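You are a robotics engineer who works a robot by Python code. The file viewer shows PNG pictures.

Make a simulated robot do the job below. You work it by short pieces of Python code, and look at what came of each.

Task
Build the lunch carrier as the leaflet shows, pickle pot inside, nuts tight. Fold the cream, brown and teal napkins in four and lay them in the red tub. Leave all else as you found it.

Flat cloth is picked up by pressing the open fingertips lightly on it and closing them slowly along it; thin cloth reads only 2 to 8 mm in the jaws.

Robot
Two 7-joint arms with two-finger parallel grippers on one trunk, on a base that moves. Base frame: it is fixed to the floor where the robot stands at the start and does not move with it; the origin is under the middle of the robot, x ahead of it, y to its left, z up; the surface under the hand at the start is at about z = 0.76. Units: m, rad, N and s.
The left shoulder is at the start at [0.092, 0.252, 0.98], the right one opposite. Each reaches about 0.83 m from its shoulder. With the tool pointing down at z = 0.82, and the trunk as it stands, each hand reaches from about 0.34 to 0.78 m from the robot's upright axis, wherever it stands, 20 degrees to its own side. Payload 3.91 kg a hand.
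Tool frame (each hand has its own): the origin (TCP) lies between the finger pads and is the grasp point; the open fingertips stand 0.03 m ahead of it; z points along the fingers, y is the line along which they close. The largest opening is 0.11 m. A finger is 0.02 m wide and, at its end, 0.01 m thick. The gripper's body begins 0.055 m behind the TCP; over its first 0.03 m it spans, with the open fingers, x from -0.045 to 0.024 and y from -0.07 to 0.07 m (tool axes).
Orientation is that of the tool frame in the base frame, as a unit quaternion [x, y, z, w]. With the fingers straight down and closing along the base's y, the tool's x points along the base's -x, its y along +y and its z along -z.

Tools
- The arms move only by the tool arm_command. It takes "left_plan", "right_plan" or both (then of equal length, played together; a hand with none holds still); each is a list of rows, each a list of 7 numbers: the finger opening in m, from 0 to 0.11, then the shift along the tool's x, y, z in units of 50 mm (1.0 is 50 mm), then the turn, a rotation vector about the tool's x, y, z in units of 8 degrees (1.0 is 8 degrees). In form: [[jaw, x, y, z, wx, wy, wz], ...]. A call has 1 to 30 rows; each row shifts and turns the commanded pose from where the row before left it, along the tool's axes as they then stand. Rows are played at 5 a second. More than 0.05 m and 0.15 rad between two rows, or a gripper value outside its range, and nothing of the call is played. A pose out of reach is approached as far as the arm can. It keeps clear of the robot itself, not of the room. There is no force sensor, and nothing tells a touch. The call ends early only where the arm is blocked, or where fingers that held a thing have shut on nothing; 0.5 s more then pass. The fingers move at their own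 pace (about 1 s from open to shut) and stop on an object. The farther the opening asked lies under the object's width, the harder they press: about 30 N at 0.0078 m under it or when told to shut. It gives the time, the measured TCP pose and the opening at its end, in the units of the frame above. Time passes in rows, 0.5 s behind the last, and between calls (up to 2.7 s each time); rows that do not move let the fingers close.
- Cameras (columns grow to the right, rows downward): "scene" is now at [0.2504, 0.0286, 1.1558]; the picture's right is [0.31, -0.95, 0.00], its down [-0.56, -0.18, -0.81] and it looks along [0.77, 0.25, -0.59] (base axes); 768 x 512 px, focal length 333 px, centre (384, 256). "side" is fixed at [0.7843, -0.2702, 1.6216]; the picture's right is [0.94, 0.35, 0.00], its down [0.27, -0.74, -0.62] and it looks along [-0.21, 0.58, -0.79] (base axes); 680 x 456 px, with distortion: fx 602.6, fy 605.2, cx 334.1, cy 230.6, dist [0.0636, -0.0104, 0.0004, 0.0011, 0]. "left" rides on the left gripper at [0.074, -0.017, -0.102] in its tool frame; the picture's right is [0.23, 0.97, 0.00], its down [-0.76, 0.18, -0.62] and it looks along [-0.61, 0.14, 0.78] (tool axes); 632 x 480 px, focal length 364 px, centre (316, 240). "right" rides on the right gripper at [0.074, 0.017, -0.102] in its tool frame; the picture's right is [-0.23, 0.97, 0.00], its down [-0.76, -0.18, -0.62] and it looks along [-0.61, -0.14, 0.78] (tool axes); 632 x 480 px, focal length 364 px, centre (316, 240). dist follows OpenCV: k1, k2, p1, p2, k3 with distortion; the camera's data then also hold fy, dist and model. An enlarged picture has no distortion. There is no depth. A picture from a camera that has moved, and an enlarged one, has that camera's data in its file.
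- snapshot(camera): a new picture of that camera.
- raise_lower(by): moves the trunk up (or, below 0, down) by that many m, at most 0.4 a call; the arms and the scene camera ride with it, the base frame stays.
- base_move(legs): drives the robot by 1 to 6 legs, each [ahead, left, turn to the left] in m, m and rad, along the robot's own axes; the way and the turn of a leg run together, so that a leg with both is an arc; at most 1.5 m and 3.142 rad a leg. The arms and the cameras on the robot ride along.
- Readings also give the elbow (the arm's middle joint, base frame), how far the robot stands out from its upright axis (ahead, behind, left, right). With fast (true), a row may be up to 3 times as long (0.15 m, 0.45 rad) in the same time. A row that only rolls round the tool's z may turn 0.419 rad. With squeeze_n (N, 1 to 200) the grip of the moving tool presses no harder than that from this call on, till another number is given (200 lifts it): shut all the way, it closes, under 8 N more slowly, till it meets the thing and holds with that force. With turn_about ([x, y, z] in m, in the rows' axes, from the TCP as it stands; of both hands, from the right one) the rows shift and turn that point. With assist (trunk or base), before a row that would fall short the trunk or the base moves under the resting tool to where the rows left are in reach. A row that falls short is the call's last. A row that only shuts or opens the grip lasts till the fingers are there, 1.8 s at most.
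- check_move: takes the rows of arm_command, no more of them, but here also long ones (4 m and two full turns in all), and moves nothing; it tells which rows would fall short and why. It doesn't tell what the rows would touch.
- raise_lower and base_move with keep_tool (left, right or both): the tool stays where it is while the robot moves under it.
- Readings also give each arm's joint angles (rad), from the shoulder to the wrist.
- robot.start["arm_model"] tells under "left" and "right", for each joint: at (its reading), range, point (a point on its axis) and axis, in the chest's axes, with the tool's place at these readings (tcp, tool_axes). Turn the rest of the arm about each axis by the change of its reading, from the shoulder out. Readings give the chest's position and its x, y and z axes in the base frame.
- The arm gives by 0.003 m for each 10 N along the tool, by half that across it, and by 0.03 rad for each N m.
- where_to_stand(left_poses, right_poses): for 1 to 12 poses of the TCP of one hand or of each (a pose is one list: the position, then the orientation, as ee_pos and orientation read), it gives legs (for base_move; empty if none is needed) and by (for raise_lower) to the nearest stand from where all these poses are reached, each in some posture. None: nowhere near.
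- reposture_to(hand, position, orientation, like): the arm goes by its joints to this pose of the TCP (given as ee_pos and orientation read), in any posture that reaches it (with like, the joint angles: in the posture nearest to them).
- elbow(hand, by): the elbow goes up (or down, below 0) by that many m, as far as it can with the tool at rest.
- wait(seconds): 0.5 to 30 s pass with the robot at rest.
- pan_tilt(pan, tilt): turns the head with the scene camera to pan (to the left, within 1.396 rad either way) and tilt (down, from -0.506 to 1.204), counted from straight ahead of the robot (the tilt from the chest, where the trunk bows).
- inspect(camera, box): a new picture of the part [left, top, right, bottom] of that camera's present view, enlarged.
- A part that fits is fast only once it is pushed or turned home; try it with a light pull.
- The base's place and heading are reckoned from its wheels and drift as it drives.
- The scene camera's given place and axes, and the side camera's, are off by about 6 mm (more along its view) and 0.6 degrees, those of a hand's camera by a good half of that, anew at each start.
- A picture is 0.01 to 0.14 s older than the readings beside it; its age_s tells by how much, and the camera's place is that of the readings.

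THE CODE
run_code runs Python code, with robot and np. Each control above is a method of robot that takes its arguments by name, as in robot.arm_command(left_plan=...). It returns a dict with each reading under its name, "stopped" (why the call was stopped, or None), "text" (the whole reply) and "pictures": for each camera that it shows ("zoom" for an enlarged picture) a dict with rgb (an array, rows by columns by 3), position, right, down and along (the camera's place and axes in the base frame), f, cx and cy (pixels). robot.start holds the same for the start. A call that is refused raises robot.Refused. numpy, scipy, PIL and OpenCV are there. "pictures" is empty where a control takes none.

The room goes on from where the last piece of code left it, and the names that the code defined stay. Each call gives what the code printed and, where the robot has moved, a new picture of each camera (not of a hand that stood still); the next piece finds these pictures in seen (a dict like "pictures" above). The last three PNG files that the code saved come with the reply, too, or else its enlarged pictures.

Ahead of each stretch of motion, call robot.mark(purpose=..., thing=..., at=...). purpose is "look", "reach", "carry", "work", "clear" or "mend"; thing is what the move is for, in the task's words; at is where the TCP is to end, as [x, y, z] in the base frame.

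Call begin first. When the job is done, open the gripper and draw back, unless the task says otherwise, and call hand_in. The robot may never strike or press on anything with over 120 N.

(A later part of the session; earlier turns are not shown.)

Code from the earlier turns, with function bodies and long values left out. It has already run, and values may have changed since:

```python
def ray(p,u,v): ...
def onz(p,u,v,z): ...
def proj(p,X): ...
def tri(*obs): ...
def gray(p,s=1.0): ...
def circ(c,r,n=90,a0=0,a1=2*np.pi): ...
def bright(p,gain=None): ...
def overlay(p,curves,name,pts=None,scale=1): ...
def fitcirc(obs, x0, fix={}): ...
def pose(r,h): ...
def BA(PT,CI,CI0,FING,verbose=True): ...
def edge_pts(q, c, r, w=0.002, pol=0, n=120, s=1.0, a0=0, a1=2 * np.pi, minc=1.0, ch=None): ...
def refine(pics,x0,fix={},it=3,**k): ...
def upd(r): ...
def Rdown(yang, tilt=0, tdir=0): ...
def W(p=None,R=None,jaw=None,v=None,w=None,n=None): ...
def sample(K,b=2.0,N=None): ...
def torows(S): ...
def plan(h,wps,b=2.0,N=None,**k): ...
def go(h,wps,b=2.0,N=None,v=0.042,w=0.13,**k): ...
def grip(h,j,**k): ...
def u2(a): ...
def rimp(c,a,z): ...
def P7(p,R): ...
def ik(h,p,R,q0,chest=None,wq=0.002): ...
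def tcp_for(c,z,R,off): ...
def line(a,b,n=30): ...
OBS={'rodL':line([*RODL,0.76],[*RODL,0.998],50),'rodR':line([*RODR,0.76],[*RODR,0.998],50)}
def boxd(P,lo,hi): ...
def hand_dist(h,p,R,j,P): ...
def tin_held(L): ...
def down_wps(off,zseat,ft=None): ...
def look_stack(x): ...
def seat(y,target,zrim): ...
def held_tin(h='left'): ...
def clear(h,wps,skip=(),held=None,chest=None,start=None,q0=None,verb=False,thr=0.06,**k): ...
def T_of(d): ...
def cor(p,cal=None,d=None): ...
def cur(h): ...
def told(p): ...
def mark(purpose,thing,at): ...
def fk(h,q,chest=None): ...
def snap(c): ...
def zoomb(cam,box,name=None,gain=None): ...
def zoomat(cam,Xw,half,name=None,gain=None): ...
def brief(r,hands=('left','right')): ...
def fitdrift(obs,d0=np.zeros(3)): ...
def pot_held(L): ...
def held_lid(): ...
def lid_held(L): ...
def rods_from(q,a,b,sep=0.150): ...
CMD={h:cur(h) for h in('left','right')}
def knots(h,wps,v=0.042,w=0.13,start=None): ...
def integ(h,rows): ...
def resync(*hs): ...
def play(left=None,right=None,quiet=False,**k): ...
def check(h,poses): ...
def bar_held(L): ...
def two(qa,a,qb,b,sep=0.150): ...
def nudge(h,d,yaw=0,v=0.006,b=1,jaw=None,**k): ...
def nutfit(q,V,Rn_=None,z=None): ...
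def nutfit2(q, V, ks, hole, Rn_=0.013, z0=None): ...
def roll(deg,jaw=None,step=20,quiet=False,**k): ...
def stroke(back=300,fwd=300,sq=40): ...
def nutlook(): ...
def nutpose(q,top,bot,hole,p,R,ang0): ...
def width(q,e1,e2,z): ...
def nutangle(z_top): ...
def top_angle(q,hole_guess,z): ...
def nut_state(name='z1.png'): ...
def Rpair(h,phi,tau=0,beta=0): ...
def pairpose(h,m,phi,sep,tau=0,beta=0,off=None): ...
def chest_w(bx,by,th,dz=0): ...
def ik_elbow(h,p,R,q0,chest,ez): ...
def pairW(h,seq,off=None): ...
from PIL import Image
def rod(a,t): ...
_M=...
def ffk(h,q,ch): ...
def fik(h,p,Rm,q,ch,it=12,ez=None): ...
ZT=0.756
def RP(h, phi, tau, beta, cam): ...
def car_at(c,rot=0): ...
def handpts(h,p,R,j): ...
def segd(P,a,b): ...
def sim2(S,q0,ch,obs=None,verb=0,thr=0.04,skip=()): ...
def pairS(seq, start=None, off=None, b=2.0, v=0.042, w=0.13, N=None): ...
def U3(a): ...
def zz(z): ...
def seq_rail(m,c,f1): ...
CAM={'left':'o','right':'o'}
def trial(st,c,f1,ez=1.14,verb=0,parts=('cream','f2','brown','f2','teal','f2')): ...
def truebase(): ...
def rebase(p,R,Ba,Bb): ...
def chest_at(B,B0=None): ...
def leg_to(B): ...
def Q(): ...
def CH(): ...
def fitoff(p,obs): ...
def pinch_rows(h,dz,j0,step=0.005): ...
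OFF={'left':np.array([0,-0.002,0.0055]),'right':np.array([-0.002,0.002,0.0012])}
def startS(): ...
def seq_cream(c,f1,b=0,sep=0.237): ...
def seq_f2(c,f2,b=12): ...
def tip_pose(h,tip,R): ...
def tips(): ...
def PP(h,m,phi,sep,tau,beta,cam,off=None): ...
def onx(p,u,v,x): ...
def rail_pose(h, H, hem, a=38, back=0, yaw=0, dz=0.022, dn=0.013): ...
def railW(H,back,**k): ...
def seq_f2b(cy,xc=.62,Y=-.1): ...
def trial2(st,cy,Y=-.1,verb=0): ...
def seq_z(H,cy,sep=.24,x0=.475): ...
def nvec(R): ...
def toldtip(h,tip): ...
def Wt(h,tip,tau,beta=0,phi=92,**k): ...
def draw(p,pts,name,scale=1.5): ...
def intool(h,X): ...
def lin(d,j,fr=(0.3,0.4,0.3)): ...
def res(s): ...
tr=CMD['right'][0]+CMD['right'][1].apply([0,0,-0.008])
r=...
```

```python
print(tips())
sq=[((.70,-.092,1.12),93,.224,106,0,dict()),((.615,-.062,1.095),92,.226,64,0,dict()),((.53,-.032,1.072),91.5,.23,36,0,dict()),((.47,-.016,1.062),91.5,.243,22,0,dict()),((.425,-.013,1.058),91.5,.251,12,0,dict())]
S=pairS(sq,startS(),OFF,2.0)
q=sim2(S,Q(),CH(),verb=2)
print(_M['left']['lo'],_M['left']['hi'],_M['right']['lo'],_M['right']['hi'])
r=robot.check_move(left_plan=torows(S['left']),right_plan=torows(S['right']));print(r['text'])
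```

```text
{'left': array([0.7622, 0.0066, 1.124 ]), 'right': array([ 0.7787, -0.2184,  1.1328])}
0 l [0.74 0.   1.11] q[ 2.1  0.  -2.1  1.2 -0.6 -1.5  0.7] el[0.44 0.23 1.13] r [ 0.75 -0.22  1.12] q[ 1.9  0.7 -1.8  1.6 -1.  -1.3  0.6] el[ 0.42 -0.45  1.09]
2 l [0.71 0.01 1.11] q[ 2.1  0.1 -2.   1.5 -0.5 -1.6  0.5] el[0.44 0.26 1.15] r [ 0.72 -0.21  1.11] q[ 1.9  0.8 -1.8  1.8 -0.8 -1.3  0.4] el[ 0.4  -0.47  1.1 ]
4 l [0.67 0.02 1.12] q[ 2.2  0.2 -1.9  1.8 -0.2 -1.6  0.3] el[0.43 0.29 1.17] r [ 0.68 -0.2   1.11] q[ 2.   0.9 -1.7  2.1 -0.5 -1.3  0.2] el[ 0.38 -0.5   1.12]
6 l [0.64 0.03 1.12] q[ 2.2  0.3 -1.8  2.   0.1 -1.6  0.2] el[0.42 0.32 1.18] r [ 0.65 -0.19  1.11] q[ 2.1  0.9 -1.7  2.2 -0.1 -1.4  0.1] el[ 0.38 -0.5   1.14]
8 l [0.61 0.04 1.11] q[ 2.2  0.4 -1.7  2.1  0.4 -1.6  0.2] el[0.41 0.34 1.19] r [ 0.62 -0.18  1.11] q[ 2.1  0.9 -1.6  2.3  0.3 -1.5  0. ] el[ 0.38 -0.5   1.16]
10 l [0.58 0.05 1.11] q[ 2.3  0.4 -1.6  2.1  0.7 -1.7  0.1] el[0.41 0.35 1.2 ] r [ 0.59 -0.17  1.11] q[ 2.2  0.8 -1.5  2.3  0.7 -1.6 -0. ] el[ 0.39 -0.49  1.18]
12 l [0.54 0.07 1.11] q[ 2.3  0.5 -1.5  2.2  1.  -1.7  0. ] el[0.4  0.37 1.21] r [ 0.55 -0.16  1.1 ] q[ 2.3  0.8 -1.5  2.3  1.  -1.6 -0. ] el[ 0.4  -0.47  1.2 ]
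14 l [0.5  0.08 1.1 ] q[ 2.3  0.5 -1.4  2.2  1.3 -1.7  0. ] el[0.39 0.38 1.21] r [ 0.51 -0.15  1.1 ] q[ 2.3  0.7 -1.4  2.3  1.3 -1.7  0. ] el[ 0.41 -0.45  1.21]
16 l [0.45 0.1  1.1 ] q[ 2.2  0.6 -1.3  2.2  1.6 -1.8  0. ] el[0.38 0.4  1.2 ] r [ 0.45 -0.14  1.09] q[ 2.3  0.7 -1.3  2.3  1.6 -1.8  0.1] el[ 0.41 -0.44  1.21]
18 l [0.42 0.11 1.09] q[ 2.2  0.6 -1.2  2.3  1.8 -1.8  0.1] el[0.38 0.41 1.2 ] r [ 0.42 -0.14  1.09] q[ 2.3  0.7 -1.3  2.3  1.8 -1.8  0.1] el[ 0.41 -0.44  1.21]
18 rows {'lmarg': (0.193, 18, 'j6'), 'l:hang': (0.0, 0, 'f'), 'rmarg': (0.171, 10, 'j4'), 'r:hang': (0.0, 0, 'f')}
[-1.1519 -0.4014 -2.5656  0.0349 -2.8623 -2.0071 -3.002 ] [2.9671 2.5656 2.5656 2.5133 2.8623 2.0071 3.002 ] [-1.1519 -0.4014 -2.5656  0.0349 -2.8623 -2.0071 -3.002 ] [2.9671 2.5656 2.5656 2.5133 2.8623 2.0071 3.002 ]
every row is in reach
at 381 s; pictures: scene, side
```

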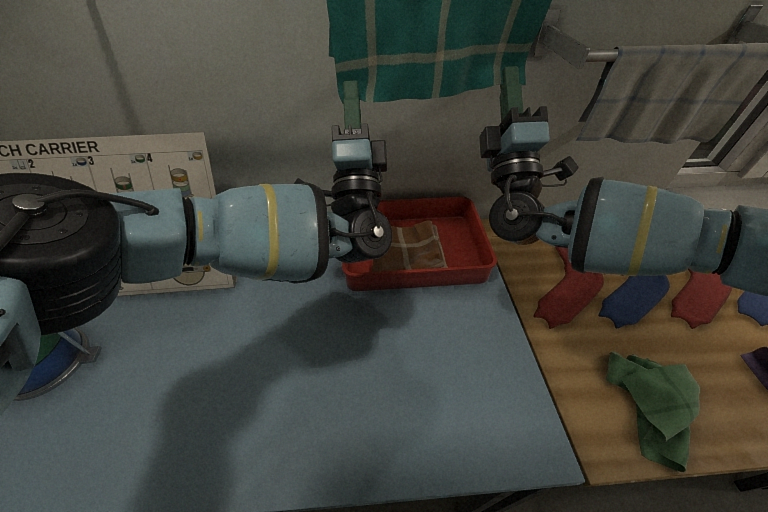

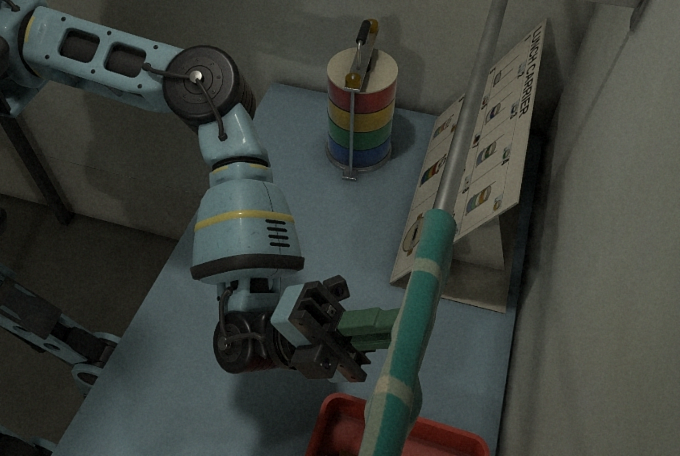

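```python
mark('carry','teal napkin',list(map(float,S['left'][-1][0])))
r=play(left=torows(S['left']),right=torows(S['right']))
OBS.pop('hang',None)
zs=zoomb('scene',[100,100,700,500],'zs.png')
```

```text
t=385.1 stopped=None
 left p=[0.4153 0.11   1.0925] yang=1.3 z=[ 0.209  0.006 -0.978] w=0.0019
   q=[2.318, 0.611, -1.346, 2.253, 1.782, -1.733, 0.059] elbow=[0.366, 0.4131, 1.2218]
 right p=[ 0.4199 -0.1383  1.0883] yang=-178.5 z=[ 0.212  0.01  -0.977] w=0.0018
   q=[2.314, 0.67, -1.335, 2.316, 1.792, -1.74, 0.133] elbow=[0.4089, -0.4408, 1.218]
   meas-cmd mm [-0.2 -0.3 -0.3] rot [ 0.002 -0.002 -0.003]
   meas-cmd mm [-0.1 -1.6 -0.2] rot [ 0.004 -0.004  0.001]
at 386 s; pictures: scene, right, left, side, zs.png
```

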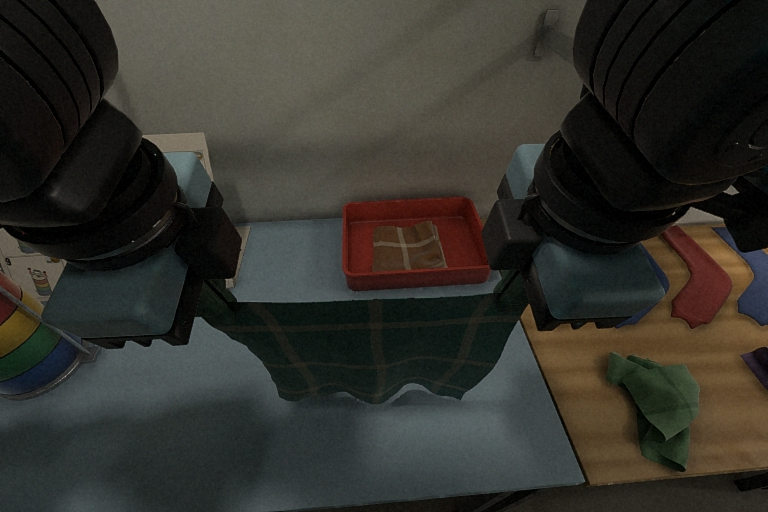

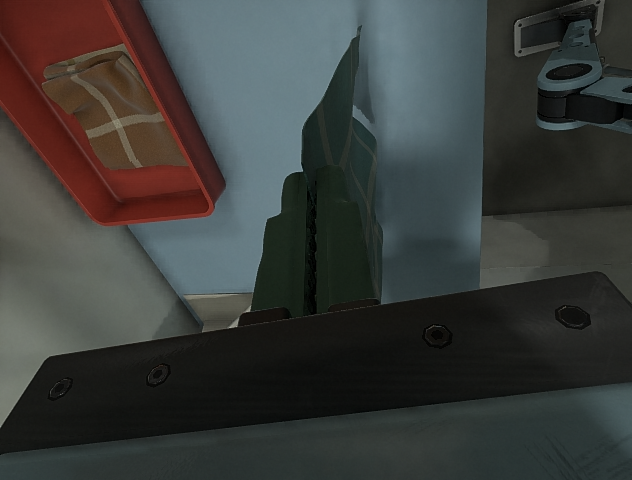

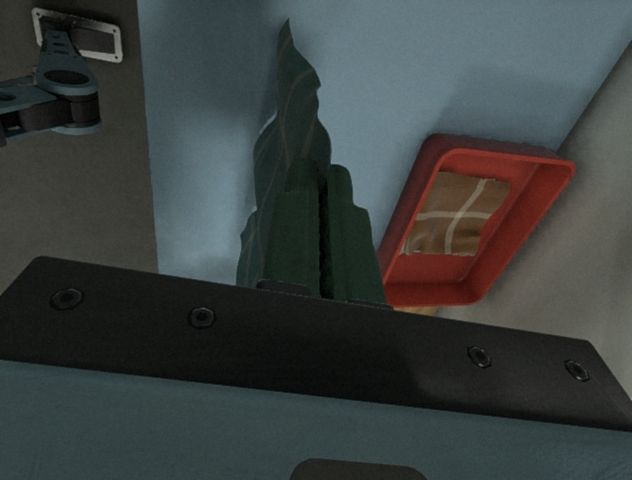

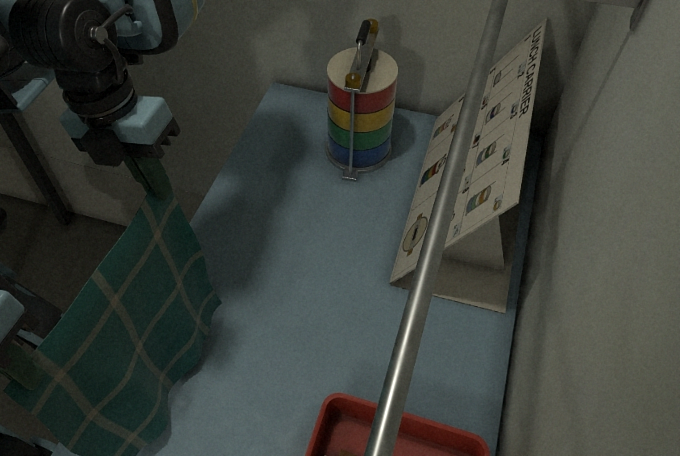

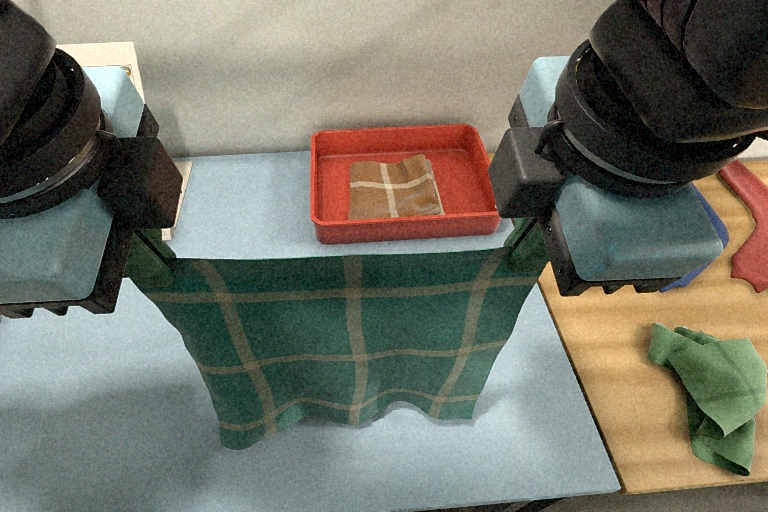

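```python
zd=zoomb('side',[0,160,260,456],'zd.png')
cs=cor(zs);cd=cor(zd)
za3=zoomb('left',[270,100,380,260],'za.png');zb3=zoomb('right',[265,100,375,260],'zb.png')
sq=[((.455,-.013,1.028),91.5,.251,14,0,dict()),((.52,-.013,1.017),91.5,.251,17,0,dict()),((.585,-.013,.965),91.5,.251,19,0,dict(v=.035)),((.65,-.013,.905),91.5,.251,20,0,dict(v=.03))]
S=pairS(sq,startS(),OFF,2.0)
q=sim2(S,Q(),CH(),verb=0)
r=robot.check_move(left_plan=torows(S['left']),right_plan=torows(S['right']));print(r['text'])
```

```text
10 rows {}
every row is in reach
at 389 s; pictures: scene, side, zd.png, za.png, zb.png
```

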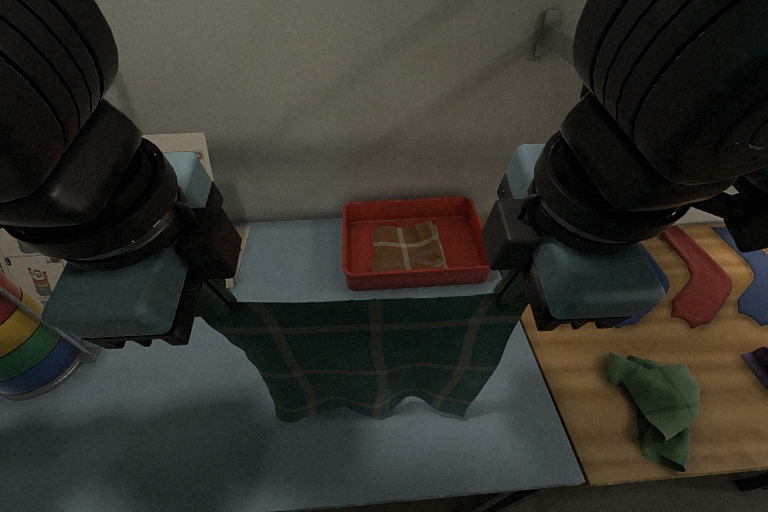

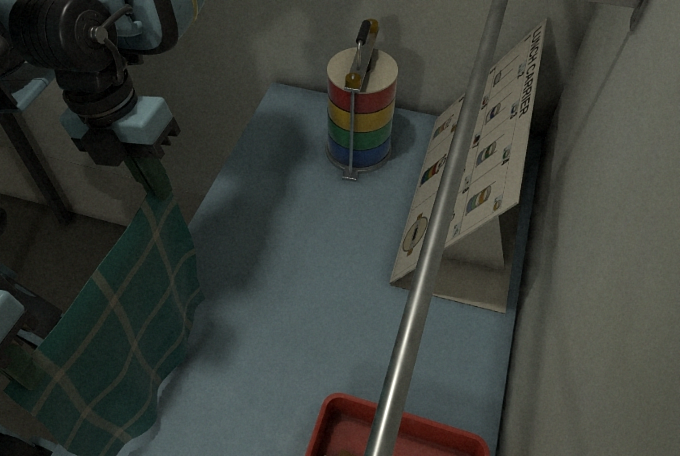

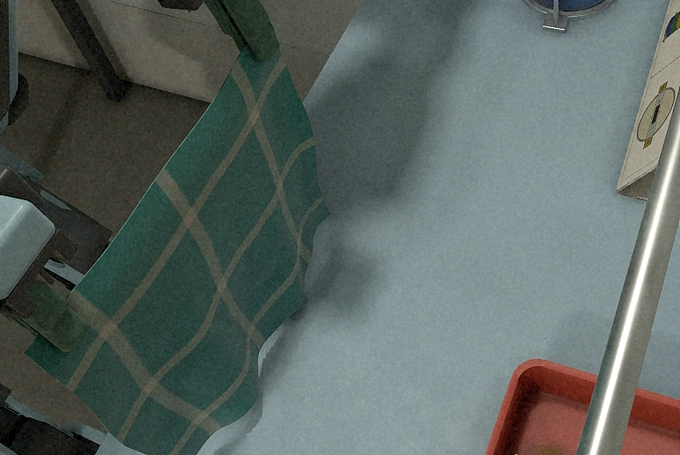

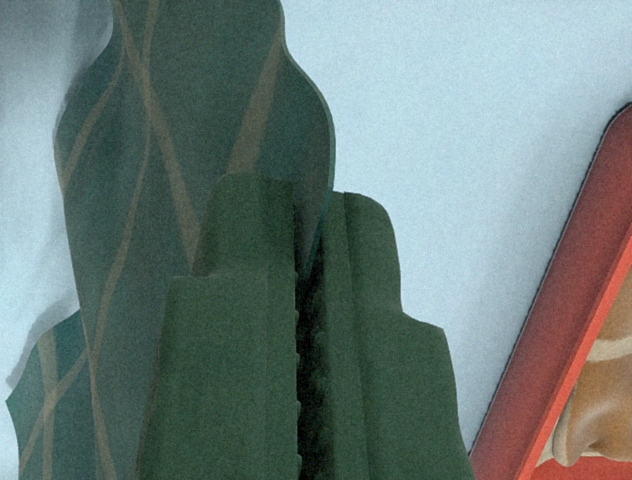

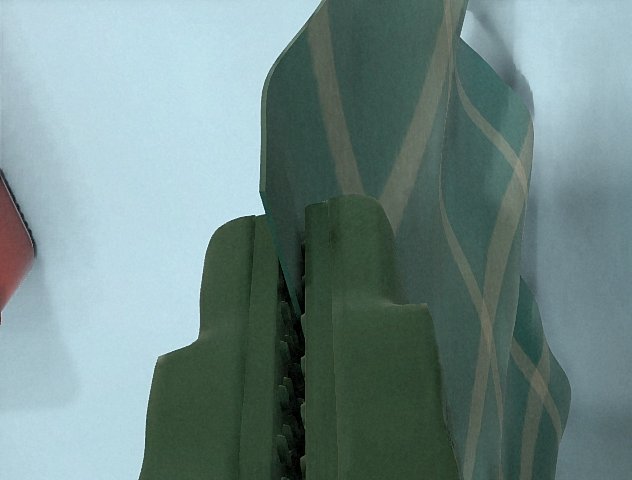

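```python
s0=cor(snap('scene'));d0=cor(snap('side'))
print(tri((s0,277,418),(d0,203,298)))
mark('work','teal napkin',list(map(float,S['left'][-1][0])))
r=play(left=torows(S['left']),right=torows(S['right']))
zs=zoomb('scene',[220,230,520,430],'zs.png');zd=zoomb('side',[100,220,400,456],'zd.png')
```

```text
(array([0.4182, 0.1265, 0.7896]), [0.0004, 0.0004])
t=392.3 stopped=None
 left p=[0.6365 0.1106 0.9379] yang=1.5 z=[ 0.34   0.004 -0.94 ] w=0.0019
   q=[2.012, 0.464, -1.595, 1.623, 1.23, -1.389, -0.412] elbow=[0.403, 0.371, 1.1279]
 right p=[ 0.6418 -0.1376  0.9345] yang=-178.3 z=[ 0.343  0.01  -0.939] w=0.0018
   q=[1.993, 0.583, -1.58, 1.717, 1.204, -1.408, -0.374] elbow=[0.4351, -0.4129, 1.1231]
   meas-cmd mm [ 0.1  0.4 -0.8] rot [-0.005  0.002 -0.001]
   meas-cmd mm [ 0.8 -0.9  0.1] rot [ 0.    -0.001  0.004]
at 392 s; pictures: scene, right, left, side, zs.png, zd.png
```

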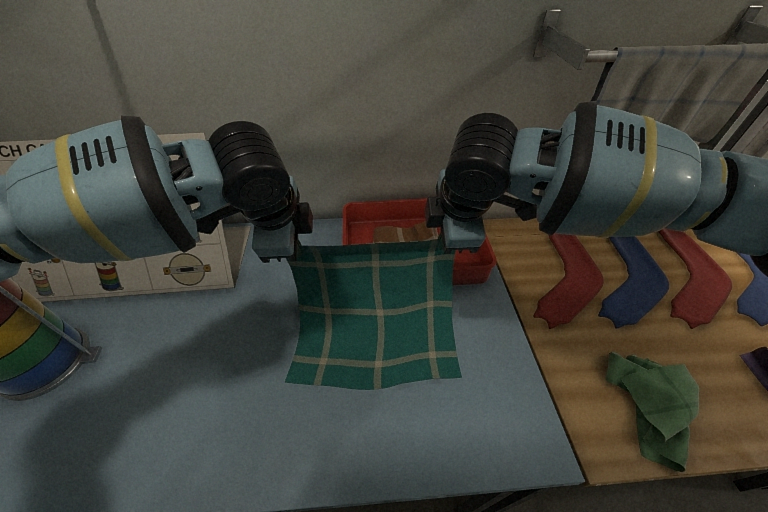

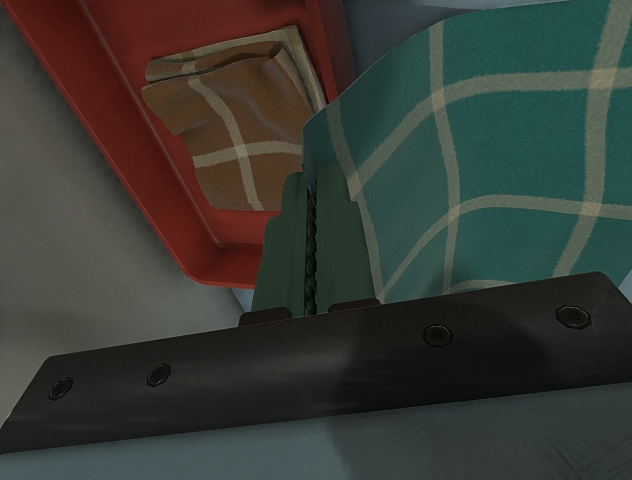

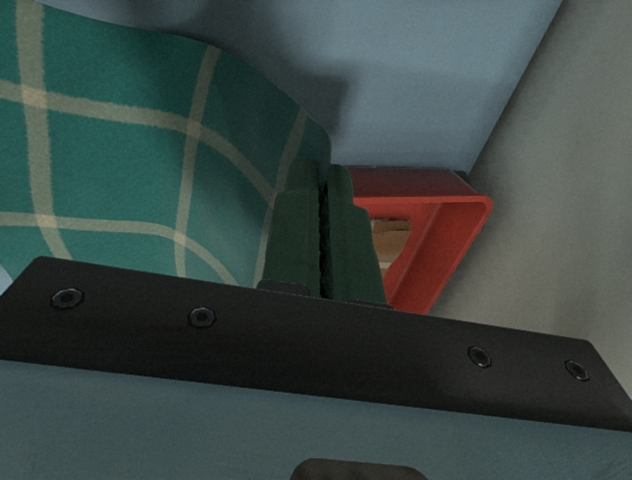

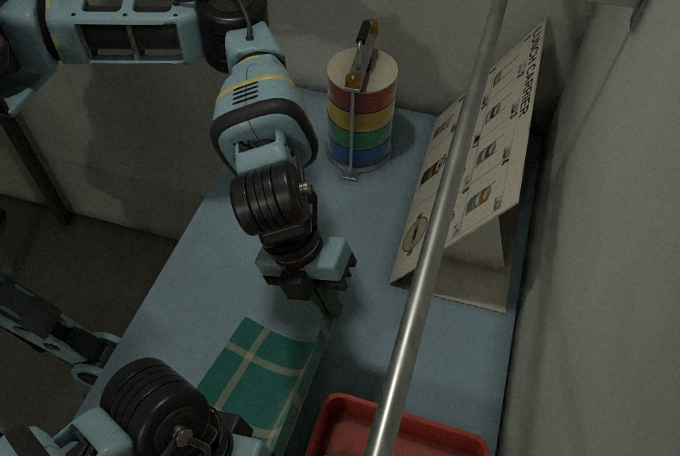

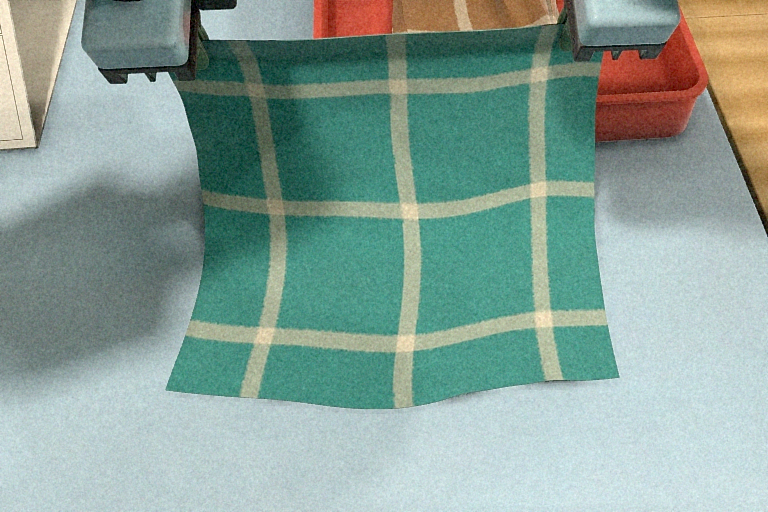

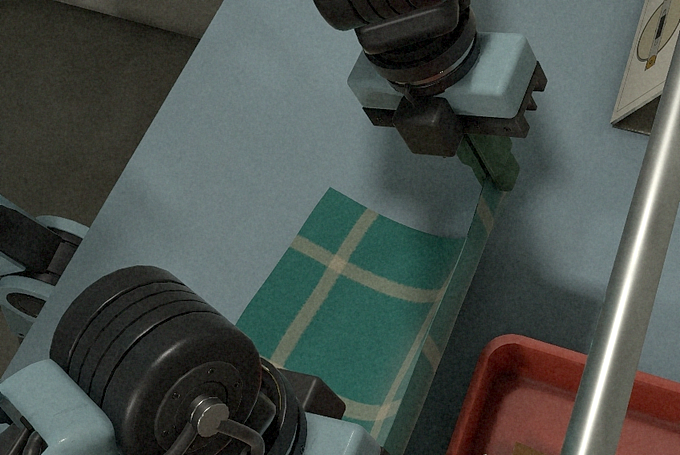

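```python
cs=cor(zs);cd=cor(zd)
for nm,(u,v) in dict(L=(166,390),s1=(251,398),mid=(403,408),s3=(554,381),R=(620,377),hL=(189,328),hR=(606,317)).items():
    print(nm,np.round(onz(cs,u,v,ZT+.002),4))
print(tri((cs,166,390),(cd,330,187)))
print(tips())
zl=zoomb('scene',[265,225,335,285],'zl.png');zr=zoomb('scene',[415,215,485,275],'zr.png');zd2=zoomb('side',[290,270,380,350],'zd.png')
```

```text
L [0.4847 0.1339 0.758 ]
s1 [0.4776 0.0778 0.758 ]
mid [ 0.4678 -0.0207  0.758 ]
s3 [ 0.4822 -0.1203  0.758 ]
R [ 0.4834 -0.1642  0.758 ]
hL [0.5277 0.1255 0.758 ]
hR [ 0.526  -0.1626  0.758 ]
(array([0.4851, 0.1344, 0.7574]), [0.0003, 0.0003])
{'left': array([0.6467, 0.1125, 0.905 ]), 'right': array([ 0.6533, -0.1385,  0.905 ])}
at 392 s; pictures: zl.png, zr.png, zd.png
```

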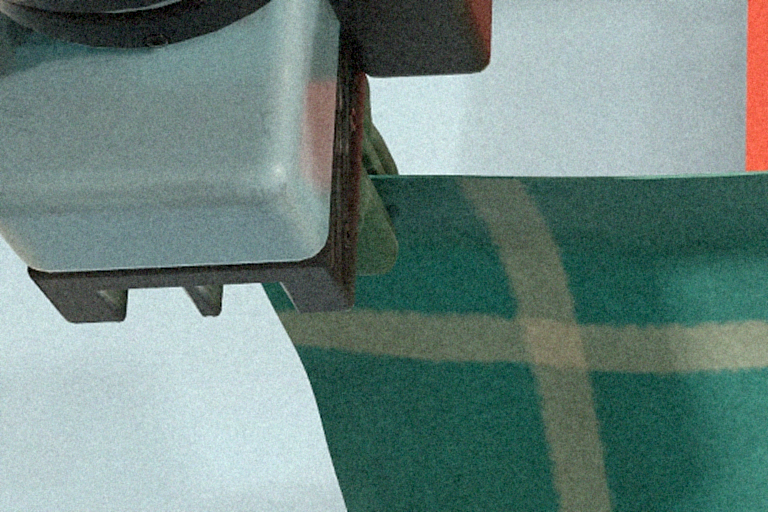

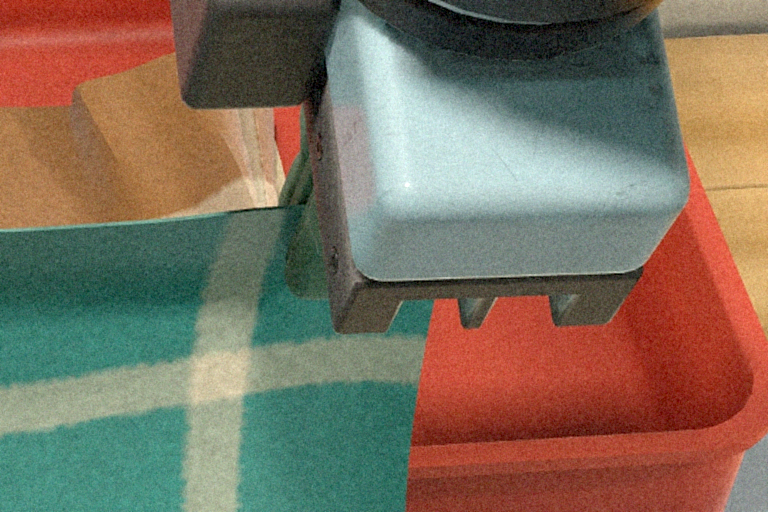

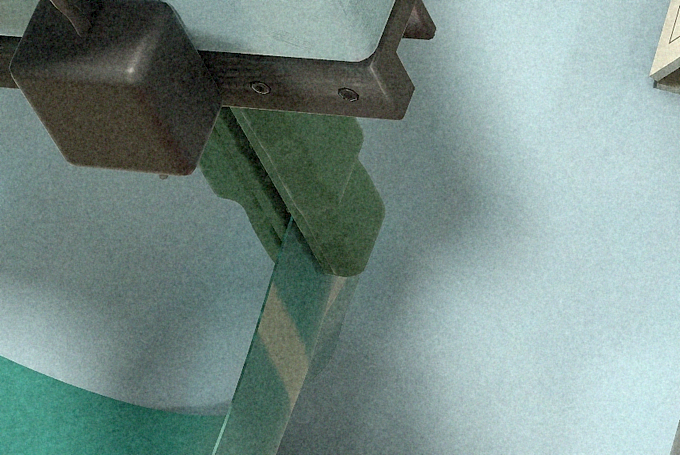

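```python
def onx(c,u,v,x):
    o,d=ray(c,u,v);return o+d*(x-o[0])/d[0]
for nm,(u,v) in dict(s1=(241,41),mid=(396,35),s3=(549,26)).items(): print(nm,np.round(onx(cs,u,v,0.644),4))
ZT_=ZT
sq=[((.625,-.013,.884),91,.251,24,0,dict(v=.03)),((.575,-.0135,ZT+.083),90.3,.251,33,0,dict(v=.03)),((.535,-.014,ZT+.046),90,.251,40,0,dict(v=.025)),((.506,-.014,ZT+.024),90,.251,44,0,dict(v=.02))]
S=pairS(sq,startS(),OFF,2.0)
q=sim2(S,Q(),CH(),verb=0)
print(np.round([s[0]+s[1].apply([0,0,.03]) for s in S['left']],3))
```

```text
s1 [0.644  0.0776 0.9194]
mid [ 0.644  -0.0225  0.9213]
s3 [ 0.644  -0.1211  0.9259]
10 rows {'r:table': (0.038, 10, '')}
[[0.647 0.11  0.911]
 [0.639 0.11  0.904]
 [0.623 0.11  0.89 ]
 [0.605 0.11  0.873]
 [0.586 0.11  0.856]
 [0.569 0.11  0.84 ]
 [0.553 0.11  0.825]
 [0.538 0.11  0.811]
 [0.524 0.11  0.799]
 [0.512 0.109 0.79 ]
 [0.506 0.11  0.786]]
at 392 s; pictures: none, as the robot has not moved
```

```python
sq=[((.625,-.0125,.884),91,.251,24,0,dict(v=.03)),((.575,-.0125,ZT+.083),90.3,.251,33,0,dict(v=.03)),((.535,-.0125,ZT+.046),90,.251,40,0,dict(v=.025)),((.507,-.0125,ZT+.023),90,.251,44,0,dict(v=.02))]
S=pairS(sq,startS(),OFF,2.0)
q=sim2(S,Q(),CH(),verb=0)
mark('work','teal napkin',list(map(float,S['left'][-1][0])))
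r=play(left=torows(S['left']),right=torows(S['right']))
zs=zoomb('scene',[240,270,500,430],'zs.png');zd=zoomb('side',[140,260,380,456],'zd.png')
```

```text
10 rows {'r:table': (0.037, 10, '')}
t=395.3 stopped=None
 left p=[0.4869 0.1113 0.8057] yang=-0.2 z=[ 0.696 -0.003 -0.718] w=0.0019
   q=[1.689, 0.597, -1.915, 2.222, 0.23, -1.482, 0.236] elbow=[0.36, 0.4089, 1.027]
 right p=[ 0.4852 -0.1373  0.8019] yang=179.8 z=[ 0.694  0.006 -0.72 ] w=0.0018
   q=[1.667, 0.628, -1.932, 2.271, 0.215, -1.583, 0.339] elbow=[0.4039, -0.43, 1.0221]
   meas-cmd mm [ 0.8  0.3 -0.4] rot [-0.001 -0.002 -0.003]
   meas-cmd mm [ 1.1 -1.3  0.1] rot [0.006 0.001 0.002]
at 395 s; pictures: scene, right, left, side, zs.png, zd.png
```

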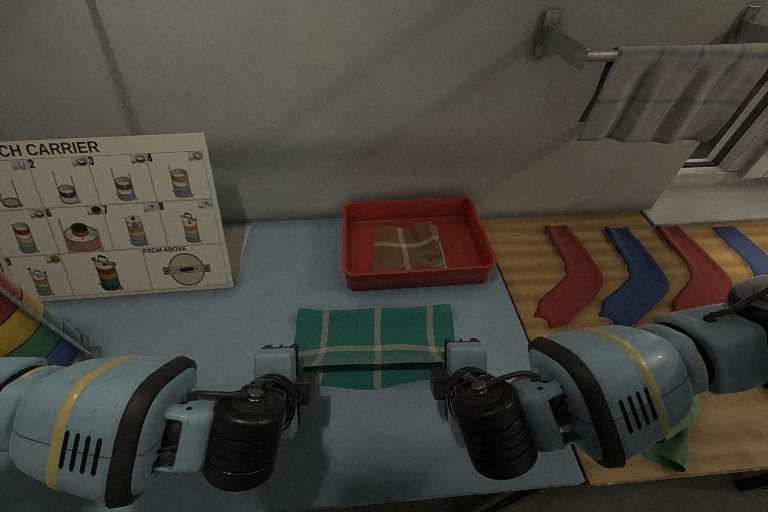

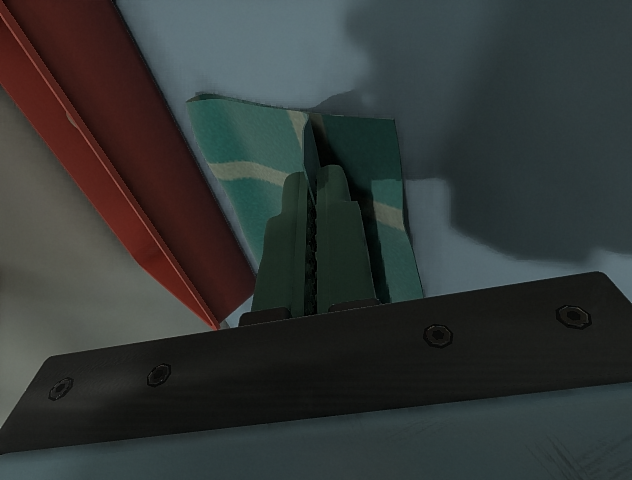

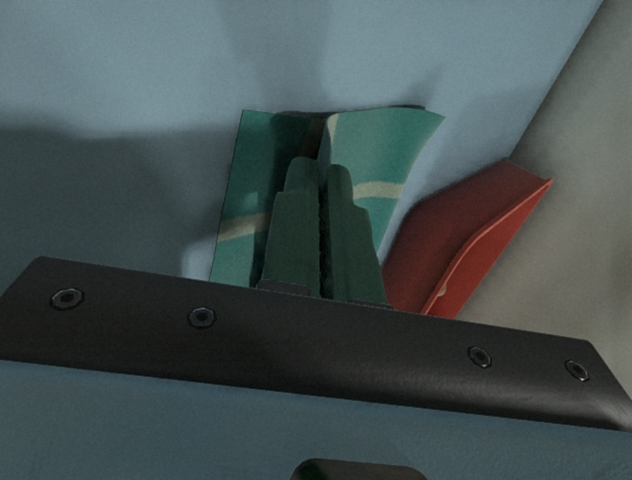

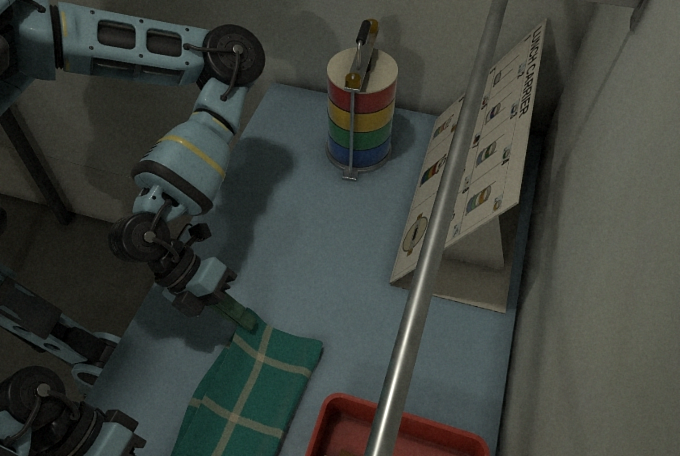

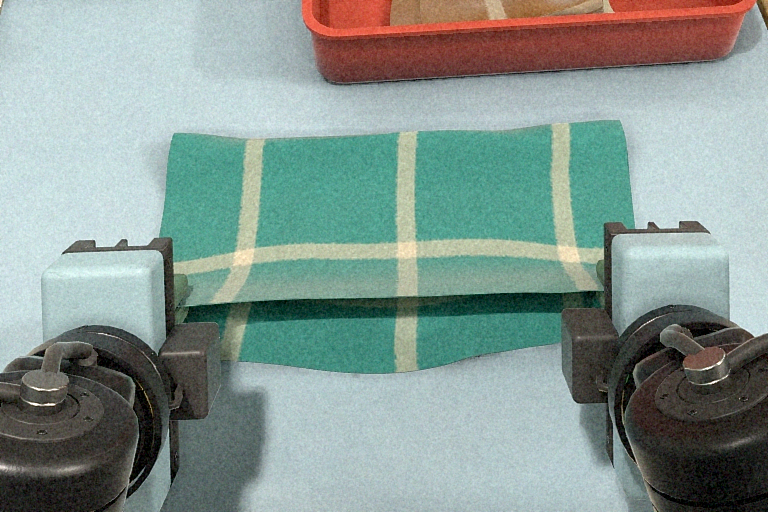

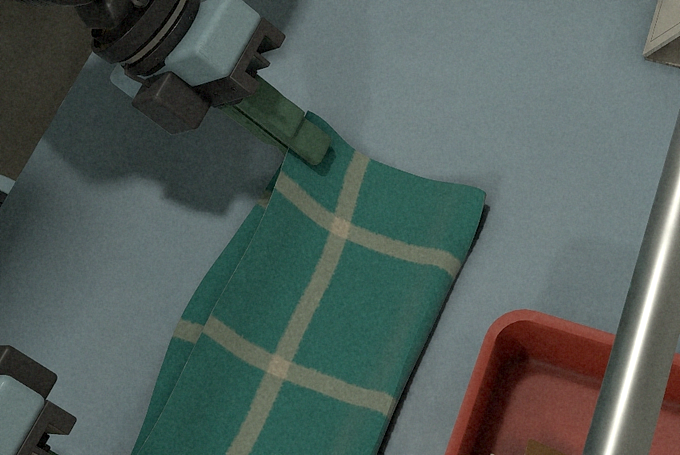

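```python
cs=cor(zs);cd=cor(zd)
for nm,a_,b_ in(('x s1',(241,258),(341,228)),('x mid',(407,249),(277,367)),('edge s1',(226,303),(280,183)),('edge mid',(408,296),(209,325)),('hem mid',(406,373),(176,329))):
    X,e=tri((cs,*a_),(cd,*b_));print(nm,np.round(X,4),e)
for nm,(u,v) in dict(cL=(174,134),cR=(619,121),cm=(407,132)).items(): print(nm,np.round(onz(cs,u,v,ZT+.014),4))
print('x s3',np.round(onz(cs,567,254,ZT+.012),4))
pl=cor(snap('left'));pr=cor(snap('right'))
print('hemL',onz(pl,243,110,ZT+.002),'hemR',onz(pr,394,119,ZT+.002))
```

```text
x s1 [0.5392 0.077  0.7594] [0.0007, 0.0007]
x mid [ 0.5412 -0.0232  0.7606] [0.0004, 0.0004]
edge s1 [0.4972 0.0784 0.7896] [0.0008, 0.0008]
edge mid [ 0.4983 -0.0227  0.7882] [0.0003, 0.0003]
hem mid [ 0.4685 -0.0212  0.7546] [0.0005, 0.0005]
cL [0.6236 0.1279 0.77  ]
cR [ 0.6237 -0.1644  0.77  ]
cm [ 0.6198 -0.0244  0.77  ]
x s3 [ 0.5309 -0.118   0.768 ]
hemL [0.4877 0.1303 0.758 ] hemR [ 0.48   -0.1609  0.758 ]
at 395 s; pictures: none, as the robot has not moved
```

```python
BB=(14,6)
sq=[((.505,-.0125,ZT+.024),90,.251,44,0,dict(jaw=.02,n=1)),((.484,-.0125,ZT+.052),90,.251,36,0,dict(jaw=.022,v=.025)),((.485,-.013,ZT+.085),100,.24,22,(2,1),dict(jaw=.03)),((.52,-.015,ZT+.09),140,.18,8,(9,4),dict(jaw=.045)),((.546,-.0165,ZT+.062),172,.128,1,BB,dict(jaw=.052)),((.549,-.0165,ZT+.04),179,.118,0,BB,dict(jaw=.052,v=.03))]
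S=pairS(sq,startS(),OFF,2.0)
q=sim2(S,Q(),CH(),verb=3)
print([round(s[2],3) for s in S['left']])
r=robot.check_move(left_plan=torows(S['left']),right_plan=torows(S['right']));print(r['text'])
```

```text
0 l [0.49 0.11 0.81] q[ 1.7  0.6 -1.9  2.2  0.2 -1.5  0.2] el[0.36 0.41 1.03] r [ 0.48 -0.14  0.8 ] q[ 1.7  0.6 -1.9  2.3  0.2 -1.6  0.3] el[ 0.41 -0.43  1.02]
3 l [0.47 0.11 0.83] q[ 1.7  0.6 -1.8  2.3  0.4 -1.5  0.2] el[0.37 0.41 1.04] r [ 0.47 -0.14  0.83] q[ 1.7  0.6 -1.9  2.3  0.4 -1.6  0.3] el[ 0.41 -0.43  1.04]
6 l [0.45 0.1  0.87] q[ 1.8  0.6 -1.6  2.3  0.9 -1.6  0.3] el[0.38 0.4  1.06] r [ 0.5  -0.13  0.87] q[ 1.9  0.7 -1.7  2.2  0.9 -1.4 -0.1] el[ 0.41 -0.45  1.09]
9 l [0.45 0.07 0.88] q[ 1.7  0.5 -1.5  2.2  1.  -1.7  0.6] el[0.39 0.37 1.05] r [ 0.54 -0.1   0.87] q[ 2.   0.6 -1.7  2.   1.3 -1.2 -0.7] el[ 0.43 -0.42  1.11]
12 l [0.45 0.04 0.88] q[ 1.7  0.4 -1.5  2.1  1.1 -1.7  0.9] el[0.4  0.34 1.03] r [ 0.59 -0.07  0.87] q[ 2.   0.5 -1.7  1.6  1.5 -1.3 -1.3] el[ 0.45 -0.37  1.11]
15 l [0.47 0.   0.86] q[ 1.6  0.3 -1.4  2.   1.  -1.7  1.2] el[0.4  0.31 1.  ] r [ 0.6  -0.04  0.86] q[ 1.9  0.3 -1.7  1.3  1.6 -1.4 -1.7] el[ 0.46 -0.31  1.1 ]
18 l [ 0.48 -0.02  0.83] q[ 1.5  0.2 -1.4  1.9  0.9 -1.7  1.5] el[0.39 0.29 0.98] r [ 0.61 -0.02  0.83] q[ 1.9  0.1 -1.7  1.1  1.6 -1.4 -2.1] el[ 0.46 -0.27  1.08]
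18 rows {'rmarg': (0.168, 4, 'j4'), 'r:tub': (0.036, 16, 'f'), 'r:table': (0.037, 0, '')}
[np.float64(0.0), 0.008, 0.017, 0.022, 0.024, 0.028, 0.031, 0.033, 0.036, 0.038, 0.041, 0.043, 0.045, 0.047, 0.049, 0.05, 0.051, 0.052, np.float64(0.052)]
every row is in reach
at 395 s; pictures: scene, side
```

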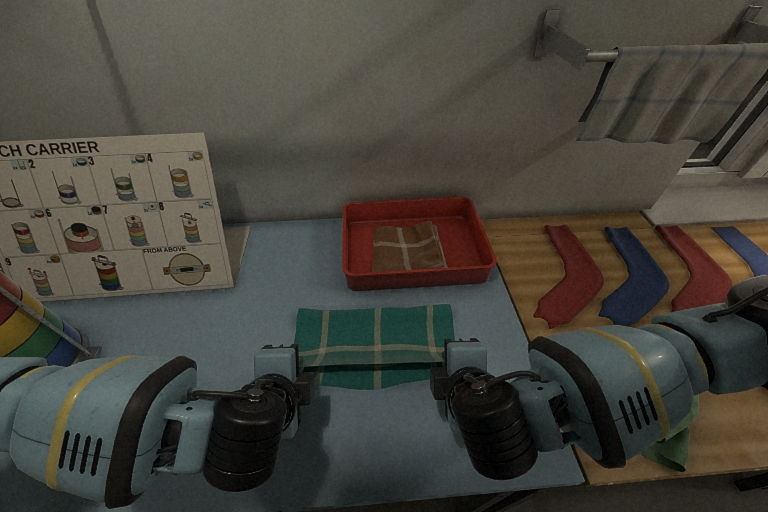

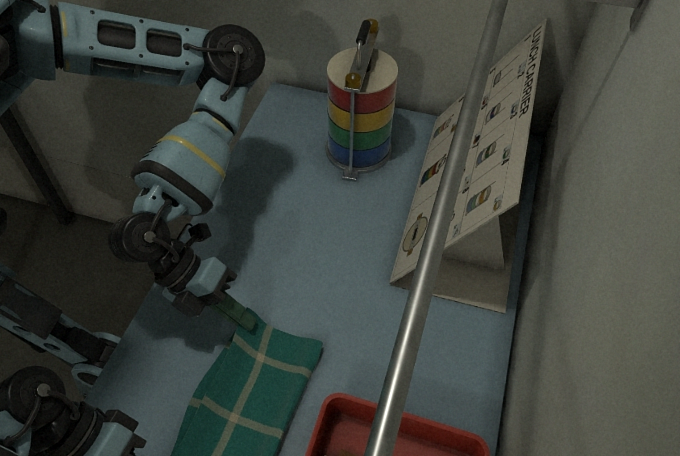

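```python
st={h:(*CMD[h],.02) for h in CAM}
sq=[((.484,-.0125,ZT+.05),90,.251,38,0,dict(jaw=.02,v=.025)),((.485,-.013,ZT+.085),100,.24,22,(2,1),dict(jaw=.028)),((.52,-.015,ZT+.09),140,.18,8,(9,4),dict(jaw=.045)),((.546,-.0165,ZT+.064),172,.128,1,BB,dict(jaw=.052)),((.549,-.0165,ZT+.042),179,.118,0,BB,dict(jaw=.052,v=.03))]
S=pairS(sq,st,OFF,2.0)
q=sim2(S,Q(),CH())
op=[[.02,0,0,0,0,0,0]]
mark('reach','teal napkin',list(map(float,S['left'][-1][0])))
r=play(left=op+torows(S['left']),right=op+torows(S['right']))
zs=zoomb('scene',[240,270,500,430],'zs.png');zd=zoomb('side',[140,260,380,456],'zd.png')
```

```text
17 rows {'lmarg': (0.194, 3, 'j4'), 'rmarg': (0.161, 3, 'j4'), 'r:tub': (0.036, 15, 'f'), 'r:table': (0.037, 0, '')}
t=399.8 stopped=None
 left p=[ 0.4835 -0.0164  0.8312] yang=88.9 z=[ 0.242 -0.001 -0.97 ] w=0.0529
   q=[1.55, 0.213, -1.436, 1.857, 0.867, -1.702, 1.463] elbow=[0.3921, 0.2888, 0.983]
 right p=[ 0.6094 -0.0168  0.8296] yang=-90.9 z=[-0.108  0.005 -0.994] w=0.0528
   q=[1.89, 0.134, -1.703, 1.143, 1.595, -1.419, -2.058] elbow=[0.4619, -0.2691, 1.082]
   meas-cmd mm [ 0.8  1.  -1.4] rot [ 0.004 -0.    -0.002]
   meas-cmd mm [ 0.3 -1.3  0.6] rot [0.003 0.003 0.002]
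at 400 s; pictures: scene, right, left, side, zs.png, zd.png
```

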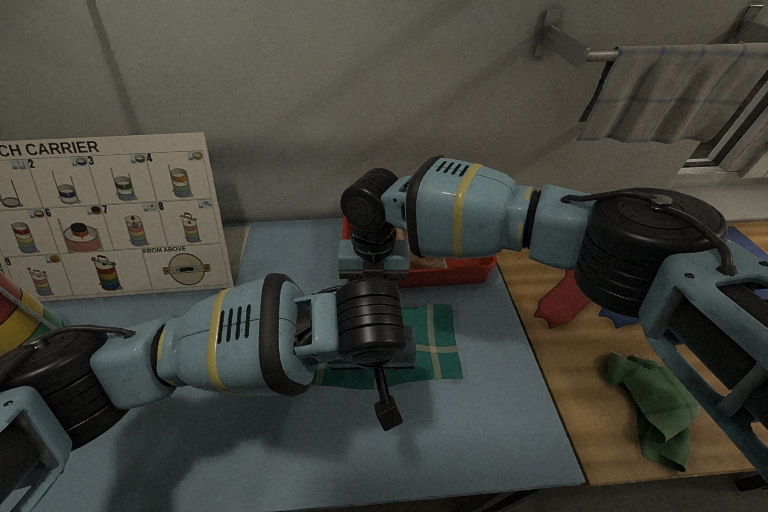

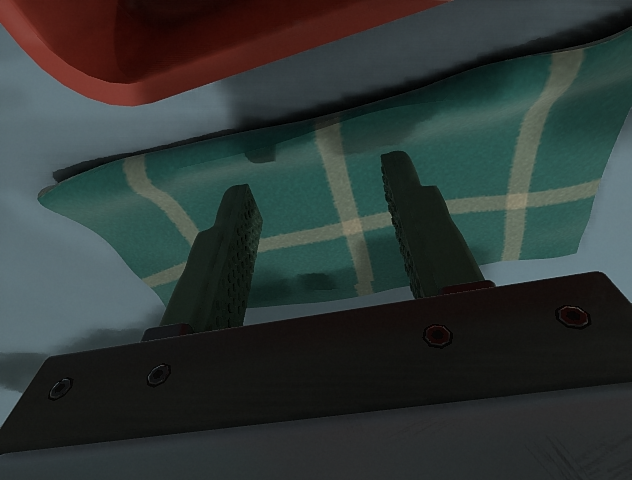

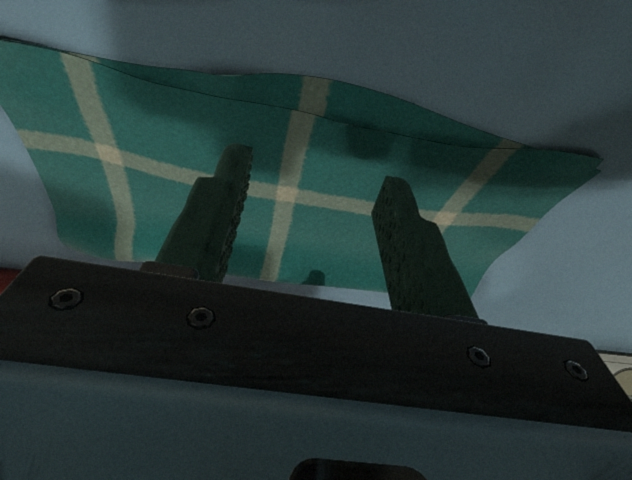

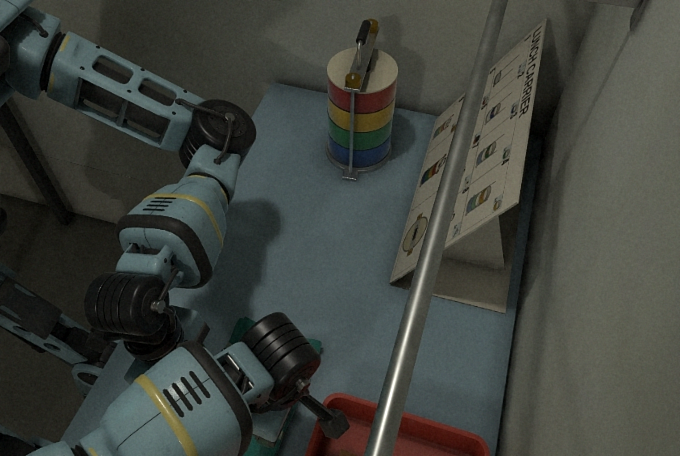

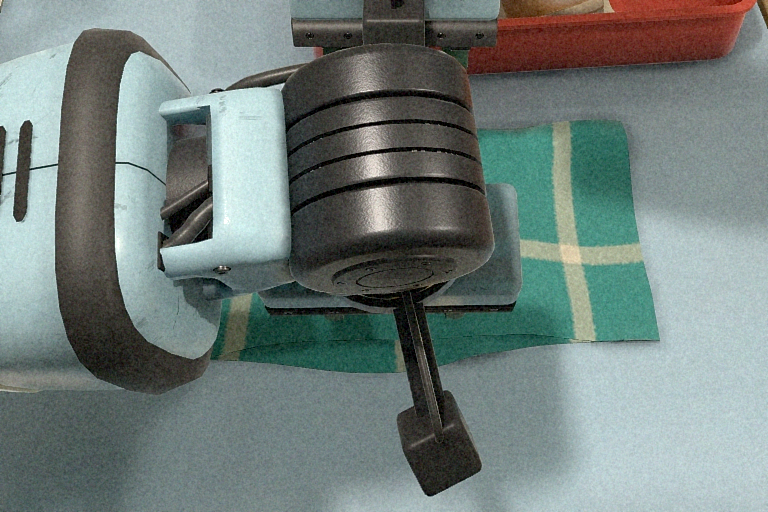

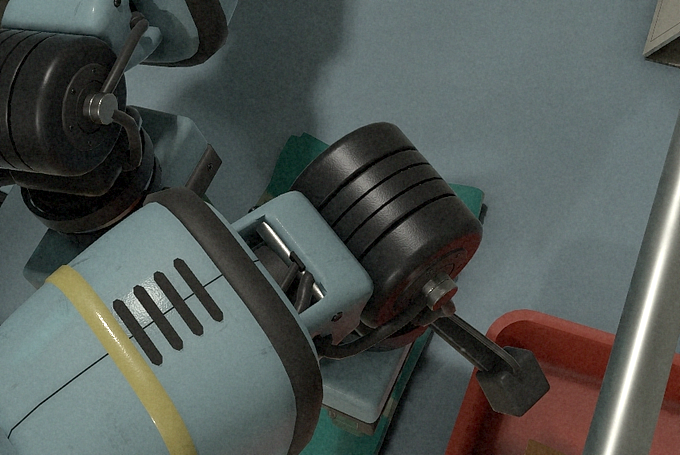

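```python
zl=zoomb('left',[200,40,440,220]);zr=zoomb('right',[200,60,440,240])
cl,cr=cor(zl),cor(zr)
pl=cor(snap('left'));pr=cor(snap('right'))
zt=ZT+.003
print('left cam: hem mid',onz(pl,317,77,zt),'top edge mid',onz(pl,309,109,zt+.002),'s3 edge',onz(pl,74,54,zt+.002),'s1 edge',onz(pl,509,146,zt+.002),'cornerL',onz(pl,601,157,zt))
print('right cam: crease mid',onz(pr,327,115,ZT+.009),'s1',onz(pr,134,156,ZT+.009),'s3',onz(pr,568,51,ZT+.009))
print('x mid: left',onz(pl,288,194,zt+.002),'right',onz(pr,355,226,zt+.002), tri((pl,288,194),(pr,355,226)))
from PIL import ImageDraw
def patches(p,c,h,tip,beta,name,jaw=.052,phi=179):
    R=RP(h,phi,0,beta,'o');im=Image.fromarray(bright(p));d=ImageDraw.Draw(im)
    for s in(-1,1):
        P=[np.array(tip)+R.apply([a,s*(jaw/2+b),0]) for a,b in((-.008,0),(.008,0),(.008,.008),(-.008,.008))]
        d.polygon([tuple(x) for x in proj(c,P)],outline='red')
    im.save(name)
patches(zl,cl,'left',(.490,-.0165,.763),14,'zl.png');patches(zr,cr,'right',(.607,-.0165,.758),6,'zr.png')
```

```text
left cam: hem mid [ 0.4697 -0.0228  0.759 ] top edge mid [ 0.4845 -0.0234  0.761 ] s3 edge [ 0.482  -0.1253  0.761 ] s1 edge [0.4817 0.0766 0.761 ] cornerL [0.4782 0.1261 0.759 ]
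right cam: crease mid [ 0.6205 -0.0264  0.765 ] s1 [0.6241 0.069  0.765 ] s3 [ 0.6221 -0.1273  0.765 ]
x mid: left [ 0.5417 -0.0252  0.761 ] right [ 0.5456 -0.0268  0.761 ] (array([ 0.5437, -0.0259,  0.759 ]), [0.0008, 0.0008])
at 400 s; pictures: zl.png, zr.png
```

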